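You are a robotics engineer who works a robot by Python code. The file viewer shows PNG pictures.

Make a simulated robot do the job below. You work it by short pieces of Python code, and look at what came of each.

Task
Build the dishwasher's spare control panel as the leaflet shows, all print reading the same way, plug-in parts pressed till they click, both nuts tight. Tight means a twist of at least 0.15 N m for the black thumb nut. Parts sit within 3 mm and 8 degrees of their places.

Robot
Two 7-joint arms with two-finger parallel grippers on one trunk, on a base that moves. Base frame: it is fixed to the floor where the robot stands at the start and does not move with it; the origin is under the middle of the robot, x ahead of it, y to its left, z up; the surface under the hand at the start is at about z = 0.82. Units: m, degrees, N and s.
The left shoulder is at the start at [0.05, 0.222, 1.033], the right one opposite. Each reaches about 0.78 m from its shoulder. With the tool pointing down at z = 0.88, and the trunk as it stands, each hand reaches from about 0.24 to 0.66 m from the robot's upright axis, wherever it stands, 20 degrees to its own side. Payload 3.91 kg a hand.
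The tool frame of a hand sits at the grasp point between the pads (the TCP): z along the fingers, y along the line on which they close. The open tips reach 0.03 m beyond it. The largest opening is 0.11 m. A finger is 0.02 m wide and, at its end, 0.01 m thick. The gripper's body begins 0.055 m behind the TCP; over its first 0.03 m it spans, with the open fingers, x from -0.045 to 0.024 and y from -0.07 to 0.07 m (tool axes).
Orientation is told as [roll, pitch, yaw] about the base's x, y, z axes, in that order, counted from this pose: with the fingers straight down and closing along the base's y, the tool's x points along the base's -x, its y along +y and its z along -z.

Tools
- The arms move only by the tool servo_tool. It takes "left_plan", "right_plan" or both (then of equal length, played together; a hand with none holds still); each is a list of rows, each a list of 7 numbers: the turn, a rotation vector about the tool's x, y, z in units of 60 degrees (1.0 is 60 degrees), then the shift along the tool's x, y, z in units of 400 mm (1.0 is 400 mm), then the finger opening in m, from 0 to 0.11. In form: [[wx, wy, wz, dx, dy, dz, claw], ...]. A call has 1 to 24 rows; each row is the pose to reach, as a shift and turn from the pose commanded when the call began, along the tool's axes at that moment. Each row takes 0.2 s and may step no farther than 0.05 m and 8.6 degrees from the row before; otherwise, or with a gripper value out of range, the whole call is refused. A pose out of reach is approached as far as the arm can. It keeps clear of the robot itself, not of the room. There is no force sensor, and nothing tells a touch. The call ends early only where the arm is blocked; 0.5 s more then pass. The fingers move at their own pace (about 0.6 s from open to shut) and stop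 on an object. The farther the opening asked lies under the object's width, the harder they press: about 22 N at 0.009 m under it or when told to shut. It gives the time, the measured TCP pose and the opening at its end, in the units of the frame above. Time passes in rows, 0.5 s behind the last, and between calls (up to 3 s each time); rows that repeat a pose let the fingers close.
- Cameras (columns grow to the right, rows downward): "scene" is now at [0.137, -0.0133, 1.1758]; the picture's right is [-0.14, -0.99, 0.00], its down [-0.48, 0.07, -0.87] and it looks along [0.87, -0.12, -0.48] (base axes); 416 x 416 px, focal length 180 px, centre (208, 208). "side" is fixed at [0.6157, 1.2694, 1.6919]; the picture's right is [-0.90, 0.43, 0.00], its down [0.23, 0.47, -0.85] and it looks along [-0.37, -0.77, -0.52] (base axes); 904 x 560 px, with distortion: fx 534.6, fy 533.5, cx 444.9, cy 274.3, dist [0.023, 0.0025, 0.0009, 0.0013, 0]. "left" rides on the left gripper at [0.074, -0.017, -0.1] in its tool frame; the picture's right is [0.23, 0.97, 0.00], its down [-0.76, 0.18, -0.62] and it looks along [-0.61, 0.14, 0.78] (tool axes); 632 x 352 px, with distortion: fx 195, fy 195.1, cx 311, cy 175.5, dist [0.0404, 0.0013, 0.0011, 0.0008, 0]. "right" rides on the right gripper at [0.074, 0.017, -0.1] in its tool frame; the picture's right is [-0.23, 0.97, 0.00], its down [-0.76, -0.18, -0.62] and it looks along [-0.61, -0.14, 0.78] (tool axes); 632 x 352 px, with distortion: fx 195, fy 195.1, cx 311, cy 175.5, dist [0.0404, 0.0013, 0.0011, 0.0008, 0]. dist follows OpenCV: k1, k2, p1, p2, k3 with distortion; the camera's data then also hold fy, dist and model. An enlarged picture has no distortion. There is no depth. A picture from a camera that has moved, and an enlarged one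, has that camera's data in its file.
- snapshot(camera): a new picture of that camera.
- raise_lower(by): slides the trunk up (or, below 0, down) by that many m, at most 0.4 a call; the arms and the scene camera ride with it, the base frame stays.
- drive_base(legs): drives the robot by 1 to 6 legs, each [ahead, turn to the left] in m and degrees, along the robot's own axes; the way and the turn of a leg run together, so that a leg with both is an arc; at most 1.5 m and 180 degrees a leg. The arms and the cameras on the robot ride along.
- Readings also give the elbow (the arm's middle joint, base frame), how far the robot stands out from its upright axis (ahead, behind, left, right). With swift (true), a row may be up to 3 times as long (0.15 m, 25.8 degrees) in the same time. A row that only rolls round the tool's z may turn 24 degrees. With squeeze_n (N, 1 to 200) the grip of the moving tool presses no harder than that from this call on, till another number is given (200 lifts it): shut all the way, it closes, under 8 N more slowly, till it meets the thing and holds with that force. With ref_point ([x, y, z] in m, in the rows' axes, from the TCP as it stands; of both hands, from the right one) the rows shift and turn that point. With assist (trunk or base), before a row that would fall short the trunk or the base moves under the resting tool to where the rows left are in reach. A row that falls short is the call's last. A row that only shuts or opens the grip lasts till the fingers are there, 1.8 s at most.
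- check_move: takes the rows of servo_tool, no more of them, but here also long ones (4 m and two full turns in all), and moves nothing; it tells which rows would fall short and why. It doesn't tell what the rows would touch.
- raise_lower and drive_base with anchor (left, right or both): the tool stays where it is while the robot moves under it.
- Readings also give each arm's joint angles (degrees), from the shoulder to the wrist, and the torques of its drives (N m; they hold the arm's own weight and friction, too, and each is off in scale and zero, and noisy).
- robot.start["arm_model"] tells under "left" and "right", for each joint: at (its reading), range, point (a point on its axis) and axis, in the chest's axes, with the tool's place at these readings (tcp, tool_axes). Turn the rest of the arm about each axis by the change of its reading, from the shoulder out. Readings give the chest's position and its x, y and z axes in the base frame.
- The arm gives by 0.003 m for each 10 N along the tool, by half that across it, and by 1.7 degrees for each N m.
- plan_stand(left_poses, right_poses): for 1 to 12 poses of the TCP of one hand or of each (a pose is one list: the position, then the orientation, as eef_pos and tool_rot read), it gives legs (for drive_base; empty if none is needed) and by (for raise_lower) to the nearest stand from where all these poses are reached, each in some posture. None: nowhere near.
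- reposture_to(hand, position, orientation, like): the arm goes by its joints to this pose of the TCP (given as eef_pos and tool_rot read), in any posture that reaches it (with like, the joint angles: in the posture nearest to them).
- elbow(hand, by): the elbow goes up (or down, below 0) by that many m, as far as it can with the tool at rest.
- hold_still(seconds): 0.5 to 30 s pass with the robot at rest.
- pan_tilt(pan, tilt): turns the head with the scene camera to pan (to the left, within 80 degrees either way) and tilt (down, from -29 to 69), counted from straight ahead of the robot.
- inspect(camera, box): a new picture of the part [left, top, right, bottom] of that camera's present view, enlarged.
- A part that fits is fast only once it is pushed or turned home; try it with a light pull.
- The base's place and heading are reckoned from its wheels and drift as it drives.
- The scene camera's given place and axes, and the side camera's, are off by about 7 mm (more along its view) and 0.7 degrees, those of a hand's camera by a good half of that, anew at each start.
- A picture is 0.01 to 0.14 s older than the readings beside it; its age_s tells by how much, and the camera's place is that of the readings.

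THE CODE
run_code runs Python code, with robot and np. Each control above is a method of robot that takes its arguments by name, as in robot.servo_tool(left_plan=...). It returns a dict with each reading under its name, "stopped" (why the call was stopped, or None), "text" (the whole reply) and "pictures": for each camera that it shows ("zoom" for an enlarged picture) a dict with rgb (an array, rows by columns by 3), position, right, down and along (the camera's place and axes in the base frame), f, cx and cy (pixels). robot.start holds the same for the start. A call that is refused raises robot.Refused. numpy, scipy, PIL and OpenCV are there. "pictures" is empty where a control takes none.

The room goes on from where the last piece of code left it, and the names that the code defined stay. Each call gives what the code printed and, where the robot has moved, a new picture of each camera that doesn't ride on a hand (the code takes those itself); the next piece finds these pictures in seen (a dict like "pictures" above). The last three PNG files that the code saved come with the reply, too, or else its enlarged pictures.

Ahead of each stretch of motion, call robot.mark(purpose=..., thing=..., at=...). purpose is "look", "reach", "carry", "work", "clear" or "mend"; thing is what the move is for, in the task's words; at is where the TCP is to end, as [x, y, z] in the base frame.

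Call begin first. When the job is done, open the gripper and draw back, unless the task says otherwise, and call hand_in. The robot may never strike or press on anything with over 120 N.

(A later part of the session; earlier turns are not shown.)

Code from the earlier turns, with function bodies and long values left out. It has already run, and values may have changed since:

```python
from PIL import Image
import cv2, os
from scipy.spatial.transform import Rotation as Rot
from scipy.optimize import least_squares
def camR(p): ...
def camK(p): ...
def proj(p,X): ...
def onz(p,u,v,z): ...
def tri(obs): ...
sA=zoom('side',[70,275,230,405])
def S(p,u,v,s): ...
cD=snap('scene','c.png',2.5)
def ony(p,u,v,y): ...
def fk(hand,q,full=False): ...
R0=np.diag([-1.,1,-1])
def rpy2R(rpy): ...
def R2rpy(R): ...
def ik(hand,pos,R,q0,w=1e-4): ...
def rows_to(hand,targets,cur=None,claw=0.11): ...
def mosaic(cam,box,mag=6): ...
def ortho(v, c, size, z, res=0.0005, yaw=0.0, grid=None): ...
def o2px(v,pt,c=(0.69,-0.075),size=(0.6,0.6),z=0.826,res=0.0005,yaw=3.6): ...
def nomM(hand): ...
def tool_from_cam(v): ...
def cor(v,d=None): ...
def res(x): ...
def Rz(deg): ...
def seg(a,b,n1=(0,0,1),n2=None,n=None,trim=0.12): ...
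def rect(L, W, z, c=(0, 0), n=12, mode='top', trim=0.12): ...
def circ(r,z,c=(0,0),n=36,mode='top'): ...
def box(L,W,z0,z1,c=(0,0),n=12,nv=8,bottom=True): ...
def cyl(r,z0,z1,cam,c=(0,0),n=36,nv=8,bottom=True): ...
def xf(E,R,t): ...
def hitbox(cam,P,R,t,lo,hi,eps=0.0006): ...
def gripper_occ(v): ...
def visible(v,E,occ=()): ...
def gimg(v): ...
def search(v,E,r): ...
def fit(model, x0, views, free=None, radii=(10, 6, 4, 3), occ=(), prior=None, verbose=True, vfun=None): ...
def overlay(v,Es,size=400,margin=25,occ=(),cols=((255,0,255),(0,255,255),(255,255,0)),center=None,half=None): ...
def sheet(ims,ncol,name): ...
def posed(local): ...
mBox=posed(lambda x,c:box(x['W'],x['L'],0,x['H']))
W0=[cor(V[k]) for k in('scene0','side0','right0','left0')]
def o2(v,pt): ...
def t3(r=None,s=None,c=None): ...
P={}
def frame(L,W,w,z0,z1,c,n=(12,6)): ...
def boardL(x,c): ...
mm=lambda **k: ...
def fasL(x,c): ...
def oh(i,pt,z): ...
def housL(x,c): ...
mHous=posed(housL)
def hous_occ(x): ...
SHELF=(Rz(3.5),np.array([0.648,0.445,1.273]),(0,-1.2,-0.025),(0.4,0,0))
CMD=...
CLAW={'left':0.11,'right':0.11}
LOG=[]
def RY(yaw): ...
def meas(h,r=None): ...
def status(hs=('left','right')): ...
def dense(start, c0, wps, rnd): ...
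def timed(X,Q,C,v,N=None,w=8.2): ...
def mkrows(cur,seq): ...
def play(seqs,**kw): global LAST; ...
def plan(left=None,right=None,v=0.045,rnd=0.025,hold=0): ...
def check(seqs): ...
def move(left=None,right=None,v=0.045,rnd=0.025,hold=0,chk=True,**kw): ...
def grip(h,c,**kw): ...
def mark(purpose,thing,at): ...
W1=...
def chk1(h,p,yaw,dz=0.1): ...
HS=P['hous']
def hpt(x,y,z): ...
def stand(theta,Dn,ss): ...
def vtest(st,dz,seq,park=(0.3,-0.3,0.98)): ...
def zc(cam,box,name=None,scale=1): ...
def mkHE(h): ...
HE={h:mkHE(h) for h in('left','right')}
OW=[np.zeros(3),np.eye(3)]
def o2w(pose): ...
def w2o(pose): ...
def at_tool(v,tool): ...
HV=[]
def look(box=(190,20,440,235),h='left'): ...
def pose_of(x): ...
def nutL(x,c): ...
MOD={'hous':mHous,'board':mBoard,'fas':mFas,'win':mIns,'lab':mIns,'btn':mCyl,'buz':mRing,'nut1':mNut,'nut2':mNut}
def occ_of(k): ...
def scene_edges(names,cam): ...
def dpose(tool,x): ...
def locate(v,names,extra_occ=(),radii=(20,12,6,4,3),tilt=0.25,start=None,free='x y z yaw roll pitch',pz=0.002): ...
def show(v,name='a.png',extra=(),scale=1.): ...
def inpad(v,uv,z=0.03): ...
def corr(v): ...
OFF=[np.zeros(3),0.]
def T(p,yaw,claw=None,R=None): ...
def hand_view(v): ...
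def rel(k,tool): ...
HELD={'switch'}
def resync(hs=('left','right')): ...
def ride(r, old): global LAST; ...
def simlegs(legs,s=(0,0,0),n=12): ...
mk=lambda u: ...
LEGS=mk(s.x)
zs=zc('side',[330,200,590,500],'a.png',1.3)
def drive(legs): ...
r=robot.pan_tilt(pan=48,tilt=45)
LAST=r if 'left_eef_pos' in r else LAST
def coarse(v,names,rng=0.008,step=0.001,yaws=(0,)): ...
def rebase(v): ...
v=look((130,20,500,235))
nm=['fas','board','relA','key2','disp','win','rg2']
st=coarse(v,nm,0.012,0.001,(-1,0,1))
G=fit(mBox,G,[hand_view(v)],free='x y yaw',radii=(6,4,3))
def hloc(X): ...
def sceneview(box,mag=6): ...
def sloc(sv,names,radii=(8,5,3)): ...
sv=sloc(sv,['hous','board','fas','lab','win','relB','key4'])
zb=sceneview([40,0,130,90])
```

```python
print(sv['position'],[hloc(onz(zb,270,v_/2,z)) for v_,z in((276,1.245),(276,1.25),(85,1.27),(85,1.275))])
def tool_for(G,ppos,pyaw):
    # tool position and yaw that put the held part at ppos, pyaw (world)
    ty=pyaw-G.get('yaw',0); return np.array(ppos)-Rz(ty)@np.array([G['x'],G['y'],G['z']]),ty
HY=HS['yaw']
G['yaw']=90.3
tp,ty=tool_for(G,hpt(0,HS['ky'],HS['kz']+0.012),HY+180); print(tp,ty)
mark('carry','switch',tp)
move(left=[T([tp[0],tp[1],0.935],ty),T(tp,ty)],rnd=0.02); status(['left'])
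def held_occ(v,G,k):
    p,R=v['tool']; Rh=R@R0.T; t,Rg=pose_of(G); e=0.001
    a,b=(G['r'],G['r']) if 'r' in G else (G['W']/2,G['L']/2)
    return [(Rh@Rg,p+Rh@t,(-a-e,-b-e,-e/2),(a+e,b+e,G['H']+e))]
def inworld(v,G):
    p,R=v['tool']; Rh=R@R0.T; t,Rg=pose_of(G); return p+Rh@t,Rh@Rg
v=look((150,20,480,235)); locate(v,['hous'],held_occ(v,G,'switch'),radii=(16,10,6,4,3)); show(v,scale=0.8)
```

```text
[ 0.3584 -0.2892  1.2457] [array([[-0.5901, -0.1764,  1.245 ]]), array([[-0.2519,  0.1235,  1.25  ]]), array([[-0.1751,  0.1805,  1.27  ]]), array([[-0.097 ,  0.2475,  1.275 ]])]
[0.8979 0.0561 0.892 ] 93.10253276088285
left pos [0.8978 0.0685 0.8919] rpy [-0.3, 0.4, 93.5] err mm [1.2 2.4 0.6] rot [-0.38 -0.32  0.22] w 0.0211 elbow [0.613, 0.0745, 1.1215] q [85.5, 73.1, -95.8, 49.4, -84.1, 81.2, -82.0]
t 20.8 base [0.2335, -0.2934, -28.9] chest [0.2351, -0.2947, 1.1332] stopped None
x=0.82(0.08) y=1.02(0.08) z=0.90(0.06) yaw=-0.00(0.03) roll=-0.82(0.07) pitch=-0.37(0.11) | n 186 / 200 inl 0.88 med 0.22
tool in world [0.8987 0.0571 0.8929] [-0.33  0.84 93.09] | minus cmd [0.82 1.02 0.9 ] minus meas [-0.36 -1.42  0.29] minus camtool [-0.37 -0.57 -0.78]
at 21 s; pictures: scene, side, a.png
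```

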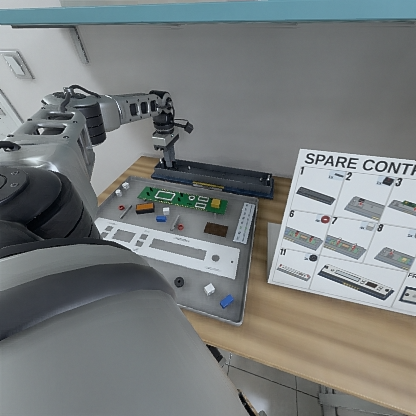

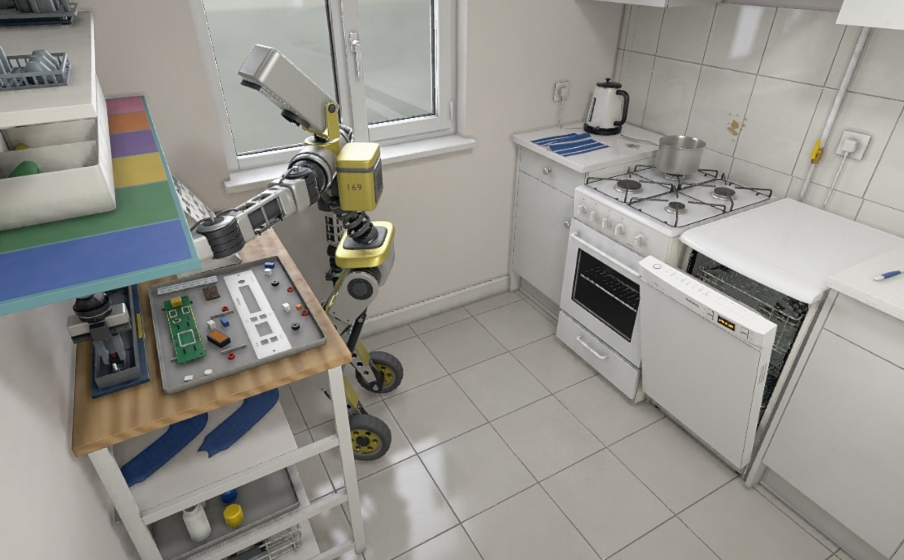

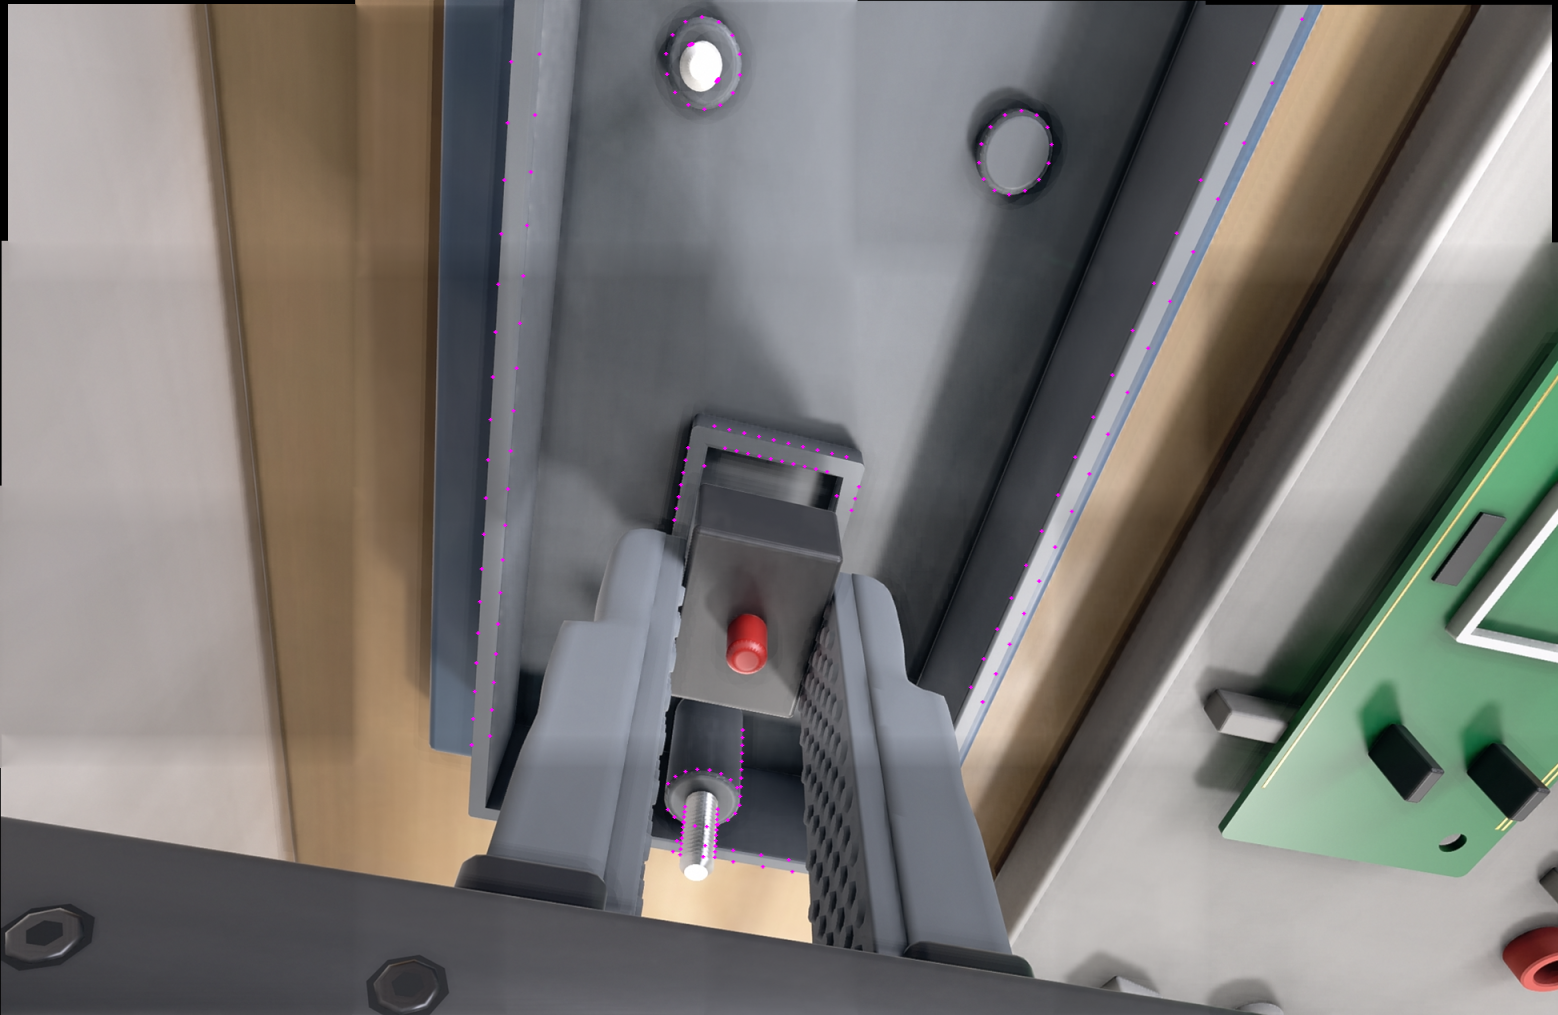

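```python
for w in HV: print(np.degrees(Rot.from_matrix(w['meas'][1].T@w['tool'][1]).as_rotvec()).round(2),np.degrees(Rot.from_matrix(w['camtool'][1].T@w['tool'][1]).as_rotvec()).round(2))
def adjustHE(rv=(0,0,0),dt=(0,0,0)):
    # true tool = located tool * D  -> move D into the mount; D turns about the fingertip
    Q=Rot.from_rotvec(np.radians(rv)).as_matrix(); c=np.array([0,0,0.03]); hp,hR=HE['left']
    new=(Q@(hp-c)+c+np.array(dt),Q@hR); HE['left']=new
    for w in HV:
        Rt=camR(w)@new[1].T; w['tool']=(w['position']-Rt@new[0],Rt)
sv2=sloc(sceneview([140,130,290,260]),['hous','board','fas','lab','win'])
def fingE(tool,op,zt=0.03):
    o=[]
    for s in(1,-1):
        ys=s*(op/2+0.0005); yo=s*(op/2+0.010)
        for y in(ys,yo): o.append(seg((-.0097,y,zt),(.0097,y,zt),(0,0,0),n=8,trim=0))
        for x in(.0097,-.0097):
            o.append(seg((x,ys,zt),(x,yo,zt),n=5,trim=0))
            for y in(ys,yo): o.append(seg((x,y,zt),(x,y,zt-0.02),n=8,trim=0))
    E=xf(np.vstack(o),tool[1],tool[0]); E[:,6:12]=[0,0,1,0,0,1]; return E
sd=cor(mosaic('side',[70,300,180,400]))
FE=fingE(v['tool'],v['open'])
sheet([overlay(w,FE,750,25) for w in(sv2,sd)],2,'a.png')
sheet([overlay(w,FE[:1]*1,750,center=FE[:,:3].mean(0),half=(np.ptp(proj(w,FE[:,:3]),axis=0).max()/2+25)) for w in(sv2,sd)],2,'b.png')
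```

```text
[0.19 0.5  0.16] [0.16 0.34 0.06]
[ 0.01 -0.03  0.21] [-0.   -0.1   0.09]
[0.13 0.57 0.37] [-0.    0.49  0.37]
[0.03 0.44 0.23] [0.03 0.41 0.12]
x=-0.65(0.16) y=1.41(0.23) z=0.30(0.26) yaw=-0.07(0.01) roll=-0.06(0.02) pitch=0.05(0.03) | n 1730 / 1753 inl 0.85 med 0.22
at 21 s; pictures: a.png, b.png
```

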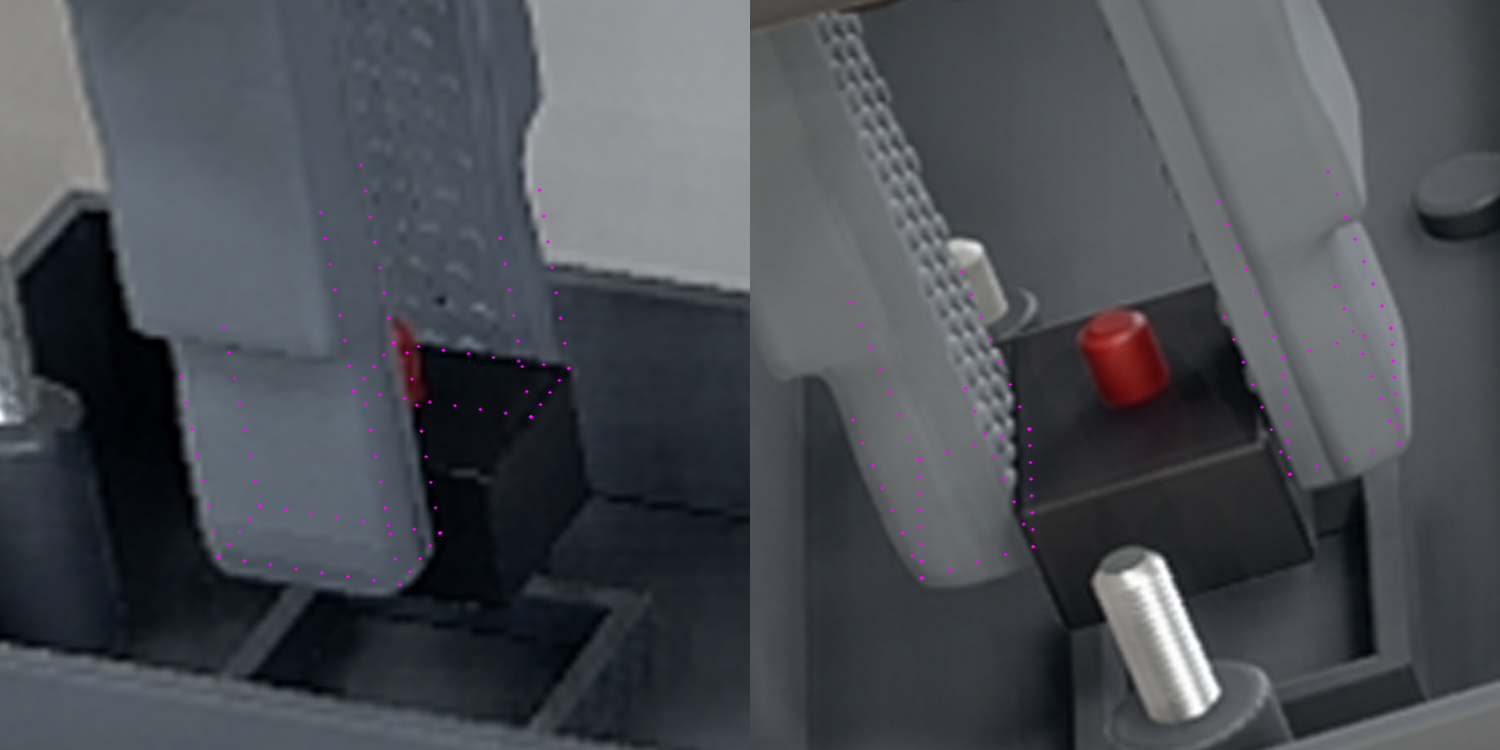

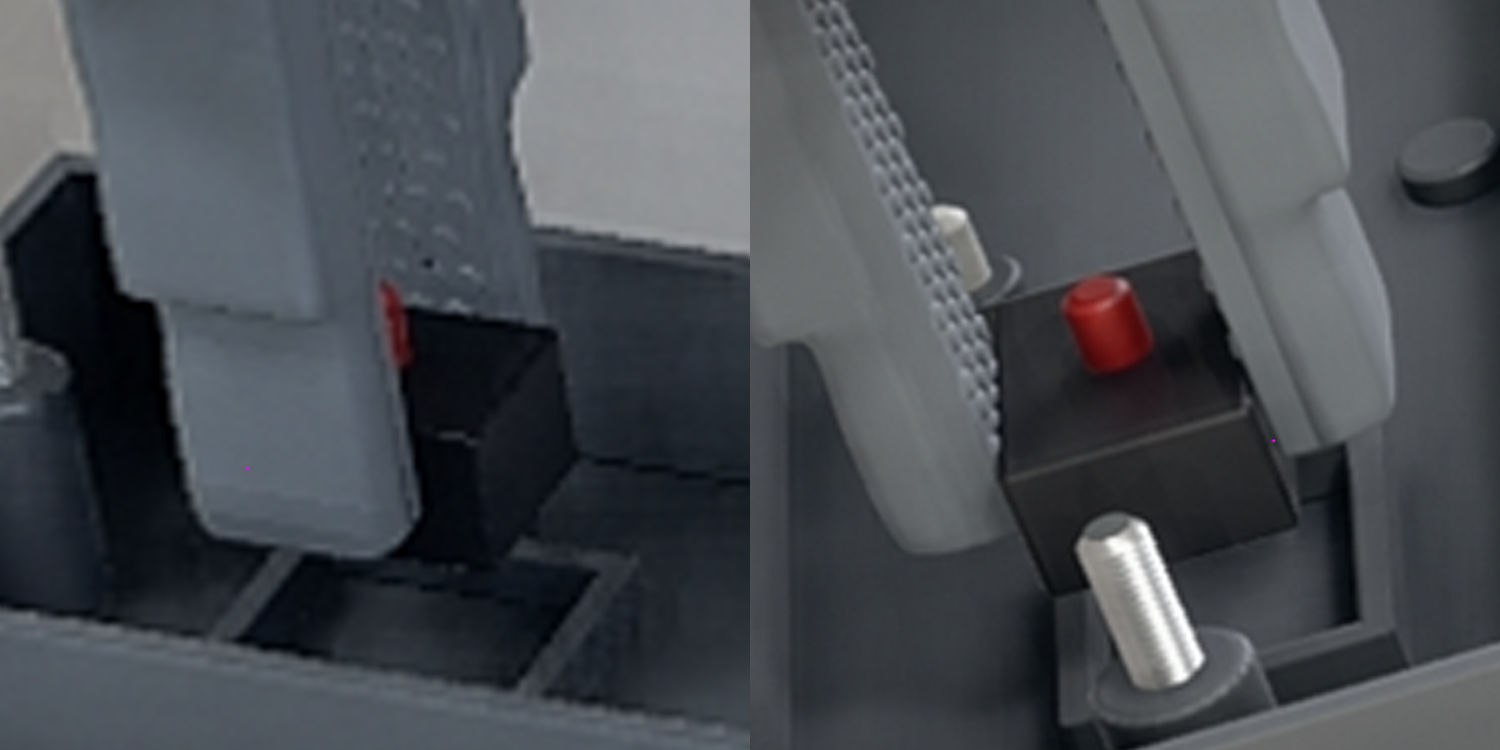

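```python
adjustHE((0.05,0.46,0),(0.00075,-0.00015,-0.0013)); print(HE['left'][0])
def grip_boxes(tool,op): return gripper_occ(dict(cam='left',tool=tool,open=op))
def joint(model,x0,fixedv,handv,free,occ=(),radii=(4,3,3),prior=None):
    # fit model parameters together with the poses of the hand views
    x=dict(x0); fr=free.split(); pri=dict(prior or {}); T0=[w['tool'] for w in handv]; nf=len(fixedv)
    for j in range(len(handv)):
        for k in('x','y','z','yaw','roll','pitch'): x[k+'_%d'%j]=0.; fr.append(k+'_%d'%j)
    def vf(x,i,w):
        if i<nf: return w
        j=i-nf; return at_tool(w,dpose(T0[j],{k:x[k+'_%d'%j] for k in('x','y','z','yaw','roll','pitch')}))
    x=fit(model,x,fixedv+handv,free=fr,radii=radii,occ=occ,vfun=vf,prior=pri)
    for j,w in enumerate(handv): w.update(vf(x,nf+j,w))
    return {k:x[k] for k in x0}
sd0=W0[1]
oc=hous_occ(P['hous'])+[SHELF]
vv=dict(v); hb=held_occ(v,dict(G,z=G['z']+0.0005),'switch')
Hn=joint(mHous,P['hous'],[W0[0],sd0,sv2],[v],'kW kL kz ky kw bz bR sR sr sz w',occ=oc+hb)
P['hous'].update(Hn); print(v['tool'][0],R2rpy(v['tool'][1]))
t,R=inworld(v,G); x0=dict(G,x=t[0],y=t[1],z=t[2],yaw=np.degrees(np.arctan2(R[1,0],R[0,0])))
xs=fit(mBox,x0,[v,sv2,sd],radii=(8,5,3,3),occ=grip_boxes(v['tool'],v['open'])+oc)
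print('switch bottom in housing frame',(Rz(-HY)@(np.array([xs['x'],xs['y'],xs['z']])-hpt(0,0,0)))*1000,xs['yaw']-HY)
sheet([overlay(w,[mBox(xs,w['position'])],600,40,occ=grip_boxes(v['tool'],v['open'])) for w in(v,sv2,sd)],3,'a.png')
```

```text
[ 0.0749 -0.0154 -0.0993]
kW=29.08(0.08) kL=36.85(0.19) kz=-20.51(0.11) ky=164.76(0.09) kw=3.11(0.05) bz=-22.97(0.09) bR=5.01(0.03) sR=7.09(0.05) sr=2.99(0.03) sz=-0.76(0.10) w=3.00(0.02) x_0=-0.04(0.07) y_0=-0.01(0.07) z_0=0.05(0.06) yaw_0=-0.01(0.03) roll_0=0.02(0.06) pitch_0=-0.06(0.11) | n 1870 / 1924 inl 0.84 med 0.31
[0.8985 0.0576 0.8916] [-0.3411  0.3629 93.0844]
x=898.78(0.04) y=56.15(0.06) z=855.20(0.11) yaw=-176.08(0.18) L=29.90(0.08) W=21.58(0.07) H=14.71(0.12) | n 156 / 158 inl 0.94 med 0.27
switch bottom in housing frame [  0.8815 165.196   -7.5843] -179.47903564916385
at 21 s; pictures: a.png
```

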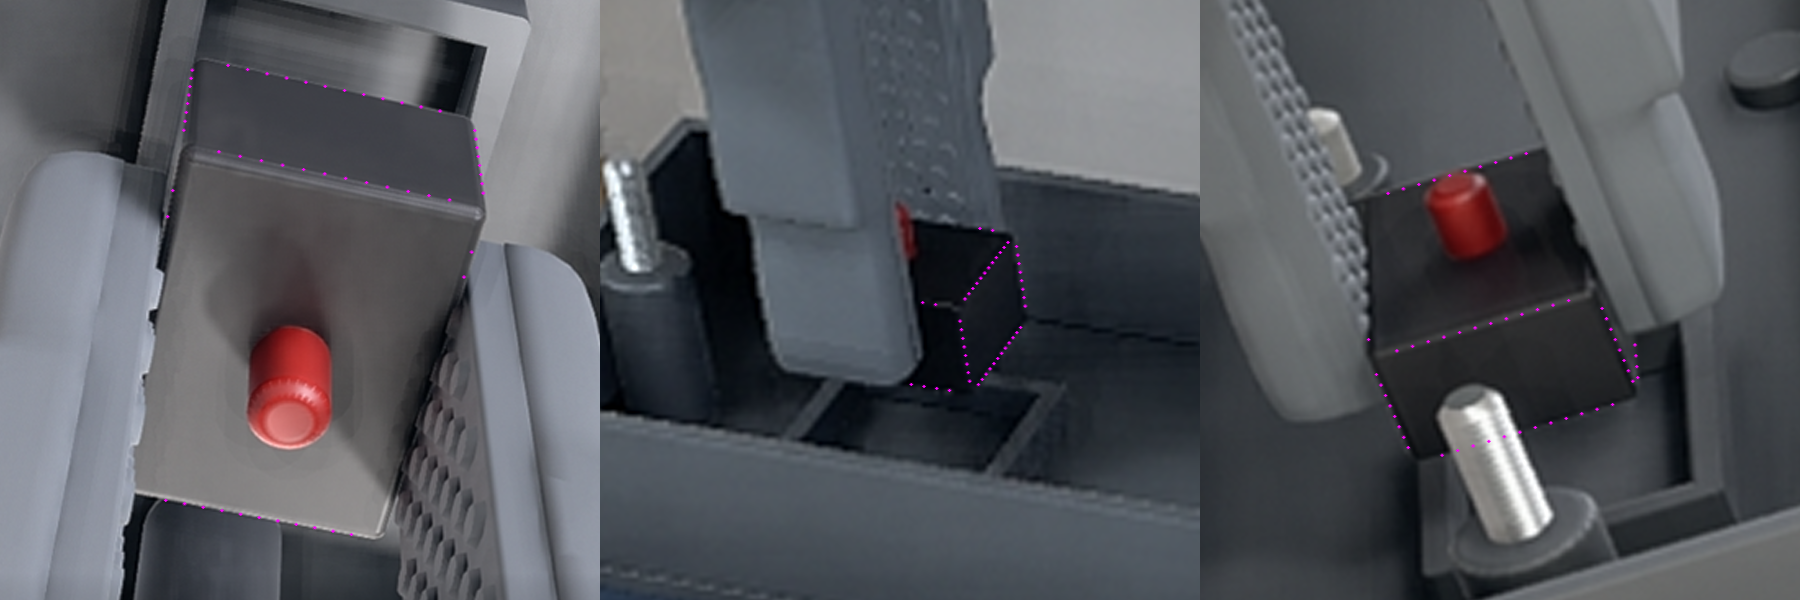

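```python
def togrip(xs,tool):
    Rh=tool[1]@R0.T; t,R=pose_of(xs); q=Rh.T@(t-tool[0]); e=Rot.from_matrix(Rh.T@R).as_euler('ZYX',degrees=True)
    return dict(xs,x=q[0],y=q[1],z=q[2],yaw=e[0] if 'yaw' in xs else 0)
G=togrip(xs,v['tool']); print({k:round(a*1000,2) if k!='yaw' else a for k,a in G.items()})
def part_err(v,G,tgt,tyaw=None,quiet=False):
    t,R=inworld(v,G); d=t-tgt; dy=0 if tyaw is None else (np.degrees(np.arctan2(R[1,0],R[0,0]))-tyaw+90)%180-90
    if not quiet: print('part minus seat (housing axes, mm)',(Rz(-HY)@d*1000).round(2),'yaw',round(dy,2))
    return d,dy
def nudge(d,dyaw=0,claw=None):
    p,R=CMD['left']; return (p+OW[1].T@np.array(d,float),Rz(dyaw)@R,claw)
def jac(q,h='left'):
    p,R,Pj=fk(h,q,True); J=np.zeros((6,7))
    for i in range(7):
        dq=np.array(q,float); dq[i]+=0.01; p2,R2=fk(h,dq); J[:3,i]=(p2-p)/np.radians(0.01); J[3:,i]=Rot.from_matrix(R2@R.T).as_rotvec()/np.radians(0.01)
    return J
def brief(r=None):
    r=r or LAST; p,R=meas('left',r); print('err',((p-CMD['left'][0])*1000).round(1),'rot',np.degrees(Rot.from_matrix(R@CMD['left'][1].T).as_rotvec()).round(2),'w',r['left_grip_width'],'tau',r['left_joint torques'],'q7',r['left_joint angles'][6],'elb z',r['left_elbow'][2],'t',r['t'])
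SEAT=hpt(0,0.1647,-0.0205)
d,dy=part_err(v,G,SEAT,HY); brief()
move(left=[nudge(-d+[0,0,0.0015],-dy*0.7)],v=0.008); brief()
BOXH=(215,20,420,215)
v=look(BOXH); locate(v,['hous'],held_occ(v,G,'switch'),radii=(16,10,6,4,3)); d,dy=part_err(v,G,SEAT,HY)
def heldE(v,G,k):
    p,R=v['tool']; Rh=R@R0.T; return xf(MOD[k](G,Rh.T@(v['position']-p)),Rh,p)
show(v,extra=[heldE(v,G,'switch')],scale=0.9)
print(jac(LAST['left_joint angles'])[2])
```

```text
{'x': np.float64(-1.22), 'y': np.float64(0.01), 'z': np.float64(-36.43), 'yaw': np.float64(90.83909161058179), 'L': np.float64(29.9), 'W': np.float64(21.58), 'H': np.float64(14.71)}
part minus seat (housing axes, mm) [ 0.88  0.5  12.92] yaw 0.52
err [1.2 2.4 0.6] rot [-0.38 -0.32  0.22] w 0.0211 tau [6.0, 0.84, 3.6, -0.37, 0.07, 0.1, -0.04] q7 -82.0 elb z 1.1215 t 20.8
err [ 1.9 -0.8  1.1] rot [-0.19 -0.21 -0.01] w 0.0211 tau [6.36, 2.14, 3.67, -0.23, -0.02, -0.09, 0.01] q7 -82.4 elb z 1.1182 t 21.7
x=0.77(0.06) y=0.52(0.05) z=-0.54(0.05) yaw=-0.18(0.03) roll=-0.31(0.06) pitch=-0.29(0.13) | n 157 / 172 inl 0.94 med 0.28
tool in world [0.8978 0.0561 0.88  ] [-0.27  0.33 92.56] | minus cmd [ 0.77  0.52 -0.54] minus meas [-1.14  1.34 -1.66] minus camtool [-0.74 -0.64 -0.57]
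part minus seat (housing axes, mm) [ 0.02 -0.96  1.32] yaw -0.0
[ 0.3588  0.0444  0.221  -0.0353  0.0008 -0.0007  0.    ]
at 22 s; pictures: scene, side, a.png
```

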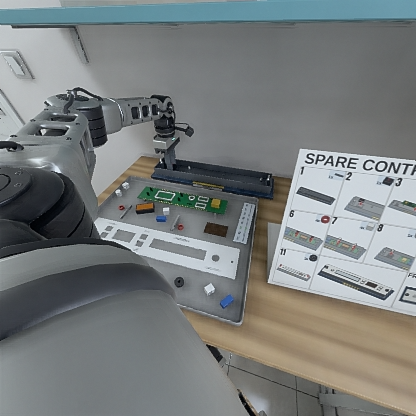

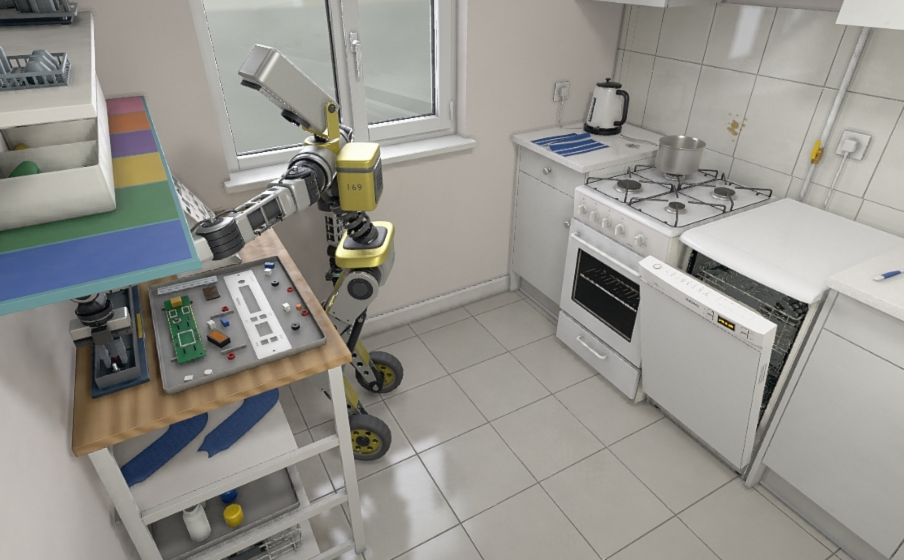

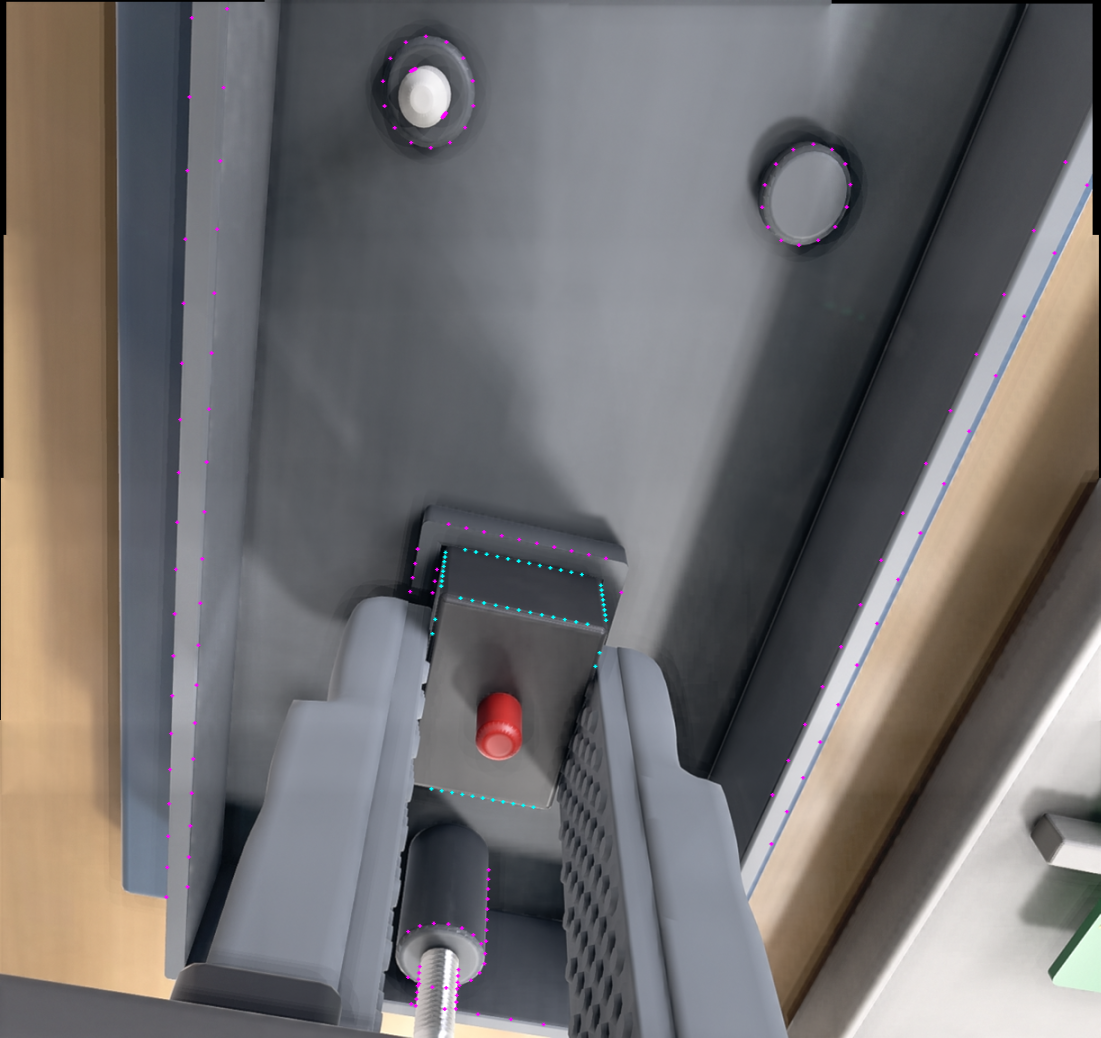

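```python
def step(d,dyaw=0,claw=None,n=1,**kw):
    p,R=CMD['left']; c=CLAW['left'] if claw is None else claw; D=OW[1].T@np.array(d,float)
    return play({'left':[(p+D*(i+1)/n,Rz(dyaw*(i+1)/n)@R,c) for i in range(n)]},**kw)
def peek(names,k=None,tgt=None,tyaw=None,box=None,name=None,**kw):
    v=look(box or BOXH); st=None
    if len(HV)>1:
        w=HV[-2]; dq=w['tool'][1]@w['cmd'][1].T
        if np.linalg.norm(w['cmd'][0]-v['cmd'][0])<0.06: st=(v['cmd'][0]+w['tool'][0]-w['cmd'][0],dq@v['cmd'][1])
    if 'start' in kw: st=kw.pop('start')
    locate(v,names,held_occ(v,G,k) if k else (),radii=kw.pop('radii',(20,12,6,4,3)),start=st,**kw)
    if name: show(v,name,extra=[heldE(v,G,k)] if k else (),scale=0.8)
    if tgt is not None: return (v,)+part_err(v,G,tgt,tyaw)
    return v
step([-d[0],-d[1]*0.8,-0.0005]); brief()
v,d,dy=peek(['hous'],'switch',SEAT,HY)
```

```text
err [ 2.1 -1.6  1.4] rot [-0.28 -0.31 -0.01] w 0.0211 tau [6.2, 2.23, 3.82, -0.47, -0.07, -0.01, 0.0] q7 -82.5 elb z 1.1182 t 22.0
x=0.11(0.06) y=-0.77(0.05) z=0.37(0.05) yaw=-0.01(0.02) roll=-0.02(0.06) pitch=-0.05(0.12) | n 161 / 172 inl 0.94 med 0.28
tool in world [0.8978 0.0561 0.8799] [-0.32  0.35 92.55] | minus cmd [ 0.88 -0.25 -0.17] minus meas [-1.21  1.33 -1.59] minus camtool [-0.75 -0.73 -0.58]
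part minus seat (housing axes, mm) [ 0.08 -0.99  1.19] yaw -0.01
at 22 s; pictures: scene, side, 313_zoom.png, 314_zoom.png, 315_zoom.png
```

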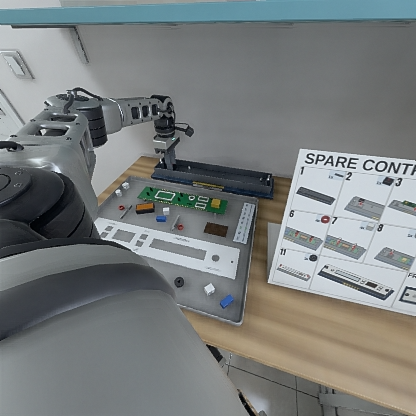

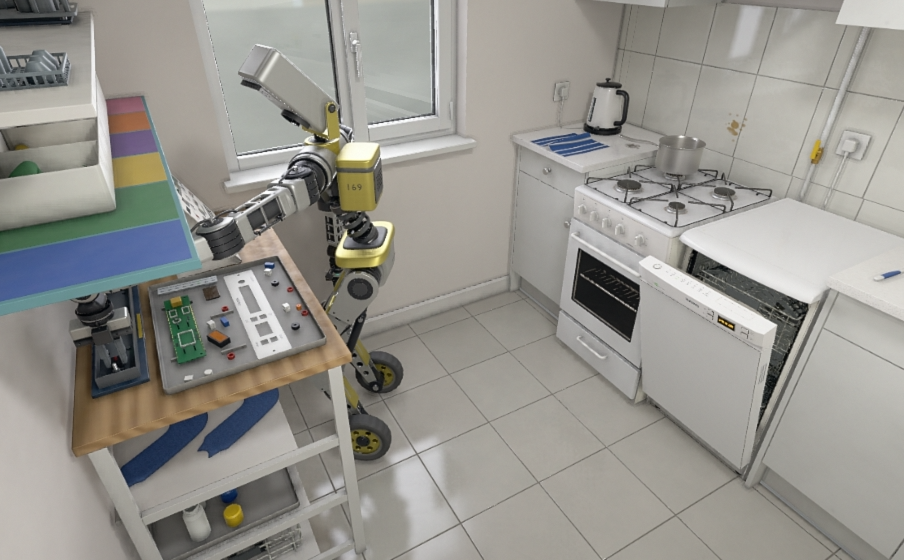

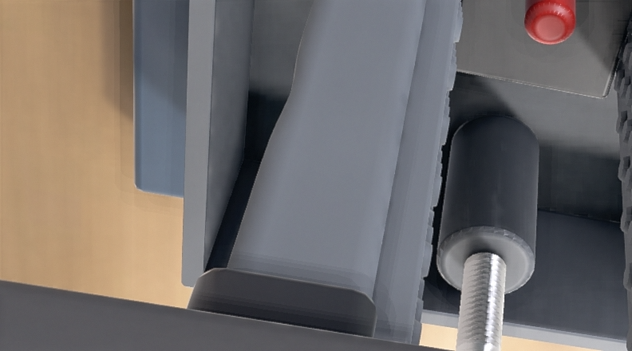

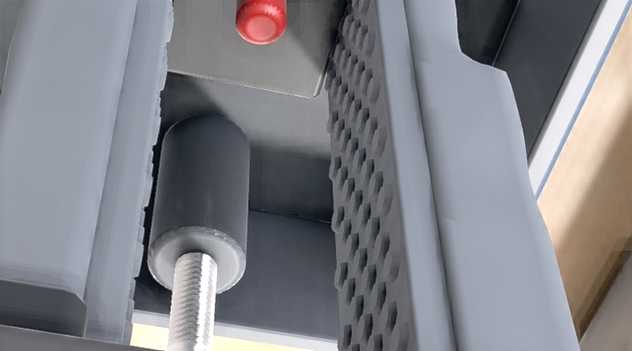

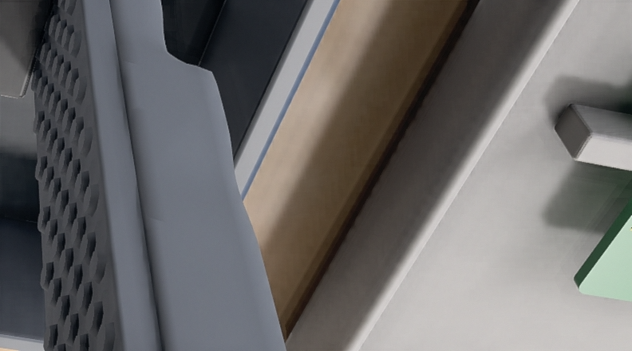

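```python
v,d,dy=peek(['hous'],'switch',SEAT,HY)
r=robot.snapshot(camera='left'); print({k:a for k,a in r.items() if k!='pictures'}, r['pictures']['left']['age_s'])
print(LOG[-1][1]['text'])
Image.fromarray(v['rgb'][480:800,400:800]).save('a.png')
```

```text
x=-0.01(0.06) y=0.00(0.05) z=0.00(0.05) yaw=-0.00(0.02) roll=-0.00(0.06) pitch=-0.01(0.12) | n 160 / 172 inl 0.94 med 0.27
tool in world [0.8978 0.0561 0.8799] [-0.33  0.35 92.55] | minus cmd [ 0.87 -0.25 -0.17] minus meas [-1.21  1.33 -1.59] minus camtool [-0.75 -0.72 -0.58]
part minus seat (housing axes, mm) [ 0.09 -0.98  1.19] yaw -0.01
{'stopped': None, 'text': 'taken', 'taken': ''} 0.033
t: 22.0
left_eef_pos: [0.8978, 0.0647, 0.8808]
left_tool_rot: [-0.3, 0.3, 92.9]
left_grip_width: 0.0211
left_joint angles: [83.8, 72.8, -96.0, 49.2, -83.3, 79.6, -82.5]
left_joint torques: [6.2, 2.23, 3.82, -0.47, -0.07, -0.01, 0.0]
left_elbow: [0.6126, 0.0696, 1.1182]
right_eef_pos: [0.1867, -0.6922, 0.4105]
right_tool_rot: [-0.1, 0.2, -118.8]
right_grip_width: 0.0305
right_joint angles: [21.2, 33.4, -120.6, 41.2, -127.4, 3.6, -27.3]
right_joint torques: [4.26, 6.15, 0.59, -0.21, -0.07, 0.08, 0.04]
right_elbow: [0.1737, -0.6861, 0.8882]
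left joints allow a turn about the tool's z of: [90.0, -250.0]
trunk travel left (down, up): [-0.375, 0.108]
robot x, y, heading: [0.2335, -0.2934, -28.9]
stands out: [0.486, 0.293, 0.684, 0.441]
chest position: [0.2352, -0.2947, 1.1332]
chest axes: [[0.8772, -0.4801, 0.0], [0.4801, 0.8772, 0.0], [0.0, 0.0, 1.0]]
head pan, tilt: [47.9, 44.9]
at 22 s; pictures: a.png
```

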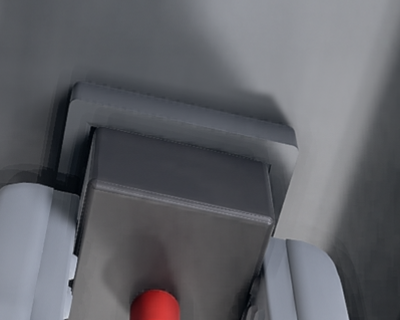

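```python
LAST=robot.hold_still(seconds=0.5); brief()
v,d,dy=peek(['hous'],'switch',SEAT,HY)
def thumb(v,name='a.png',c=(0,0,0.036),half=200,size=500):
    Image.fromarray(overlay(v,np.zeros((1,12))+np.r_[v['position']-[0,0,1]*np.array(-1.),np.zeros(9)],size,center=v['tool'][0]+v['tool'][1]@np.array(c),half=half)).save(name)
thumb(v)
```

```text
err [ 2.  -1.5  1.4] rot [-0.29 -0.22  0.09] w 0.0211 tau [6.36, 2.01, 3.68, -0.47, -0.03, -0.04, 0.02] q7 -82.5 elb z 1.1182 t 22.5
x=0.25(0.08) y=-0.15(0.06) z=-0.31(0.06) yaw=0.15(0.03) roll=0.47(0.07) pitch=0.57(0.16) | n 160 / 172 inl 0.82 med 0.45
tool in world [0.8981 0.0559 0.8796] [ 0.21 -0.14 92.7 ] | minus cmd [ 1.12 -0.4  -0.48] minus meas [-0.87  1.08 -1.9 ] minus camtool [-0.46 -0.98 -0.91]
part minus seat (housing axes, mm) [-0.02 -0.83  0.87] yaw 0.14
at 23 s; pictures: scene, side, a.png
```

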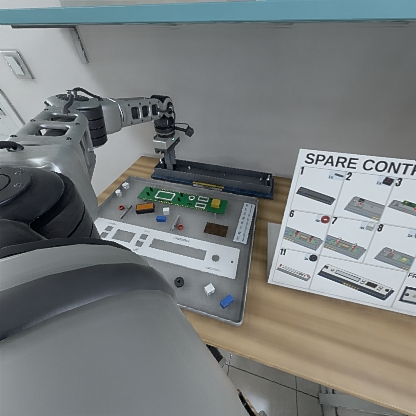

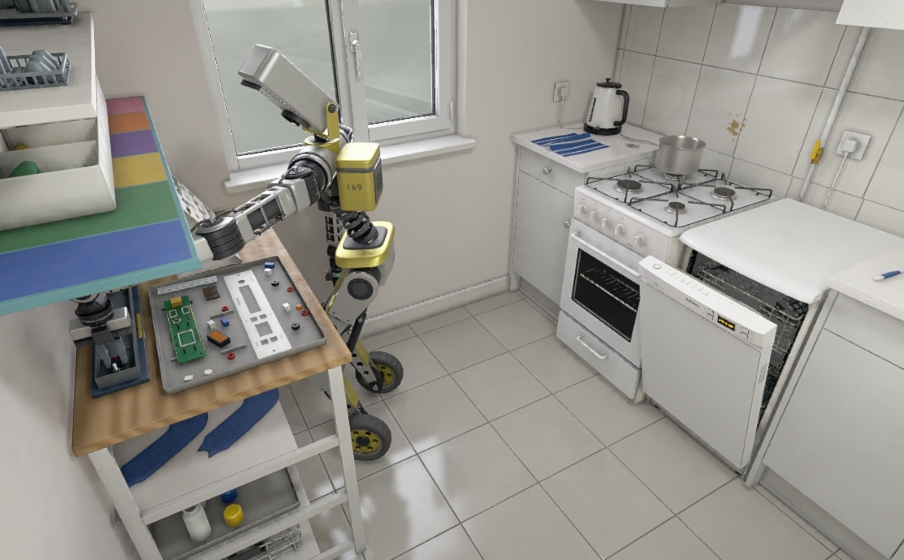

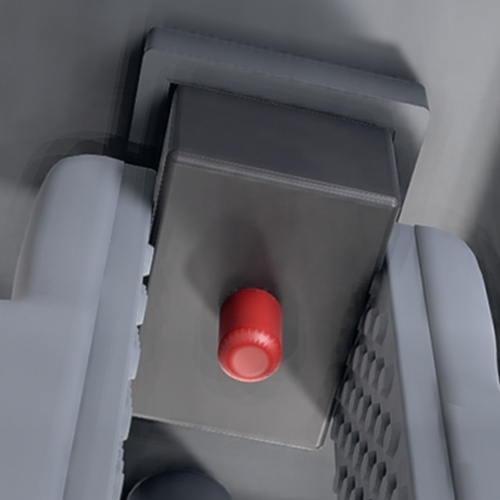

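```python
def read_tilt(v,p=None,Ryaw=None):
    Rm=Rot.from_matrix(np.array([v['meas'][1],v['camtool'][1]])).mean().as_matrix()
    Ry=v['cmd'][1] if Ryaw is None else Ryaw
    a=np.degrees(Rot.from_matrix(Ry@Rm.T).as_rotvec()[2]); return (v['cmd'][0] if p is None else p),Rz(a)@Rm
def peek(names,k=None,tgt=None,tyaw=None,box=None,name=None,v=None,**kw):
    if v is None: v=look(box or BOXH)
    p=(v['meas'][0]+v['camtool'][0])/2+PB[0]; st=kw.pop('start',None) or read_tilt(v,p)
    oc=held_occ(at_tool(v,st),G,k) if k else ()
    locate(v,names,oc,radii=kw.pop('radii',(16,10,6,4,3)),start=st,tilt=kw.pop('tilt',0.04),**kw)
    if name: show(v,name,extra=[heldE(v,G,k)] if k else (),scale=0.8)
    else: thumb(v)
    if tgt is not None: return (v,)+part_err(v,G,tgt,tyaw)
    return v
PB=[np.array([-0.0007,0.0002,-0.001])]
for w in HV[-3:]: peek(['hous'],'switch',SEAT,HY,v=w)
def step(d,dyaw=0,claw=None,n=1,hold=1,**kw):
    p,R=CMD['left']; c=CLAW['left'] if claw is None else claw; D=OW[1].T@np.array(d,float)
    s=[(p+D*(i+1)/n,Rz(dyaw*(i+1)/n)@R,c) for i in range(n)]
    return play({'left':s+[s[-1]]*hold},**kw)
step([0,0.0009,0]); brief()
v,d,dy=peek(['hous'],'switch',SEAT,HY)
```

```text
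x=-0.23(0.02) y=0.08(0.04) z=-0.09(0.04) yaw=-0.18(0.02) roll=-0.02(0.05) pitch=-0.01(0.04) | n 159 / 170 inl 0.96 med 0.26
tool in world [0.8979 0.056  0.8799] [-0.22  0.31 92.56] | minus cmd [ 0.93 -0.28 -0.17] minus meas [-1.16  1.3  -1.59] minus camtool [-0.7  -0.75 -0.58]
part minus seat (housing axes, mm) [ 0.07 -0.99  1.19] yaw -0.0
x=0.01(0.07) y=-0.15(0.06) z=-0.40(0.06) yaw=-0.06(0.03) roll=0.41(0.07) pitch=0.40(0.15) | n 158 / 170 inl 0.81 med 0.42
tool in world [0.8981 0.0558 0.8796] [ 0.17 -0.14 92.67] | minus cmd [ 1.16 -0.5  -0.49] minus meas [-0.92  1.08 -1.91] minus camtool [-0.46 -0.98 -0.9 ]
part minus seat (housing axes, mm) [ 0.05 -0.94  0.86] yaw 0.11
x=0.03(0.08) y=-0.13(0.06) z=-0.39(0.06) yaw=-0.04(0.03) roll=0.39(0.08) pitch=0.39(0.16) | n 160 / 170 inl 0.83 med 0.44
tool in world [0.8981 0.0559 0.8796] [ 0.22 -0.12 92.69] | minus cmd [ 1.12 -0.38 -0.46] minus meas [-0.87  1.1  -1.88] minus camtool [-0.47 -0.97 -0.89]
part minus seat (housing axes, mm) [-0.02 -0.83  0.89] yaw 0.13
err [ 0.6 -0.6 -0.3] rot [-0.28 -0.31 -0.01] w 0.0211 tau [5.76, 2.72, 3.47, -0.4, -0.19, -0.01, 0.03] q7 -82.6 elb z 1.1182 t 23.0
x=0.62(0.02) y=-0.59(0.05) z=-0.29(0.05) yaw=-0.18(0.02) roll=-0.04(0.06) pitch=-0.01(0.04) | n 158 / 173 inl 0.92 med 0.27
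tool in world [0.8976 0.0568 0.8794] [-0.27  0.37 92.55] | minus cmd [ 0.66 -0.4  -0.68] minus meas [ 0.07  0.18 -0.41] minus camtool [-0.23 -0.96 -2.18]
part minus seat (housing axes, mm) [-0.12 -0.23  0.68] yaw -0.01
at 23 s; pictures: scene, side, a.png
```

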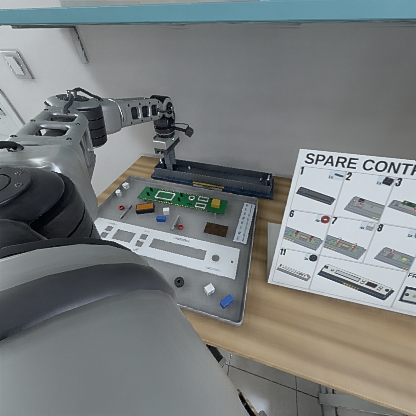

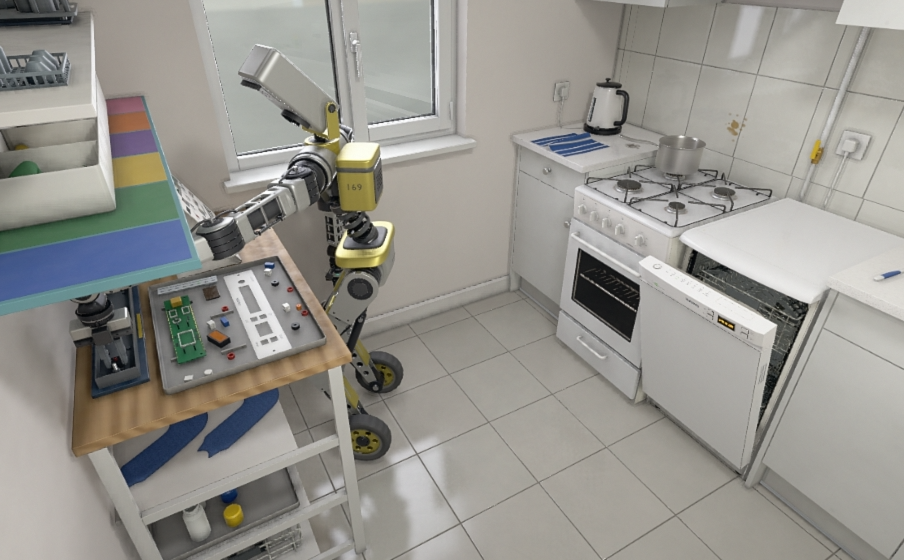

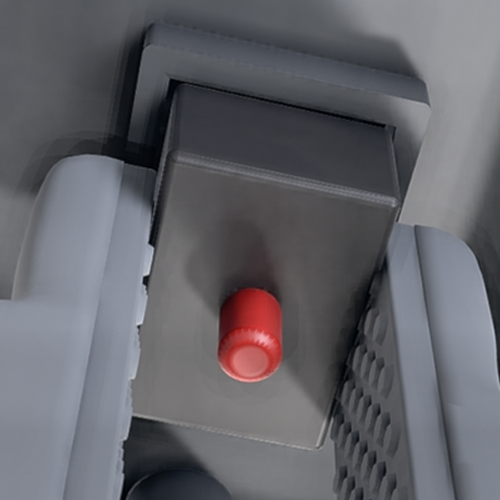

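```python
def fit(model,x0,views,free=None,radii=(10,6,4,3),occ=(),prior=None,verbose=True,vfun=None):
    x=dict(x0); free=list(x) if free is None else (free.split() if isinstance(free,str) else free)
    sc=np.array([1. if k.startswith(('yaw','rol','pit')) else 0.001 for k in free]); prior=prior or {}
    gv=(lambda x,i,v:v) if vfun is None else vfun
    for r in radii:
        M=[]
        for i,v0 in enumerate(views):
            v=gv(x,i,v0); E=model(x,v['position']); m=visible(v,E,occ(x) if callable(occ) else occ)
            if m.sum()==0: continue
            q,n,w=search(v,E[m],r); M.append((i,m,q,n,w))
        base=np.array([x[k] for k in free]); nE=sum(len(a[2]) for a in M); c2=max(r/4,0.7)**2
        def f(d):
            y=dict(x); y.update(zip(free,base+d*sc)); o=[]
            for i,m,q,n,w in M:
                v=gv(y,i,views[i]); o.append(((proj(v,model(y,v['position'])[m,:3])-q)*n).sum(1)*np.sqrt(w))
            o.append([(y[k]-x0[k])/sg for k,sg in prior.items()]); o.append(d*0.02); return np.concatenate(o)
        def loss(z):
            t=1+z[:nE]/c2; rho=np.stack([z,np.ones_like(z),np.zeros_like(z)]); rho[0,:nE]=c2*np.log(t); rho[1,:nE]=1/t; return rho
        s=least_squares(f,np.zeros(len(free)),loss=loss,max_nfev=25)
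        x.update(zip(free,base+s.x*sc))
    W=np.concatenate([a[4] for a in M]); e=s.fun[:nE]
    try: sd=np.sqrt(np.diag(np.linalg.inv(s.jac.T@s.jac)))
    except: sd=np.zeros(len(free))
    if verbose: print(' '.join('%s=%.2f(%.2f)'%(k,x[k]/c,d) for k,c,d in zip(free,sc,sd)),'| n',int((W>0.2).sum()),'/',nE,'inl %.2f med %.2f'%(np.mean(abs(e[W>0.2])<1.2),np.median(abs(e[W>0.2]))))
    return x
mark('work','switch',v['tool'][0]-[0,0,0.007])
step([0.0001,0.0002,-0.0055],n=2); brief()
v,d,dy=peek(['hous'],'switch',SEAT,HY)
```

```text
err [0.9 1.1 1.5] rot [-0.28 -0.32  0.09] w 0.0211 tau [5.42, 1.83, 3.03, -0.51, -0.14, 0.0, 0.02] q7 -82.9 elb z 1.1181 t 23.8
x=0.06(0.02) y=-0.92(0.03) z=-0.28(0.04) yaw=-0.16(0.02) roll=-0.01(0.03) pitch=0.00(0.04) | n 157 / 170 inl 0.89 med 0.26
tool in world [0.8973 0.0576 0.8746] [-0.31  0.34 92.58] | minus cmd [0.23 0.22 0.06] minus meas [-0.67 -0.9  -1.46] minus camtool [-0.61 -0.54 -1.1 ]
part minus seat (housing axes, mm) [-0.37  0.62 -4.07] yaw 0.02
at 24 s; pictures: scene, side, a.png
```

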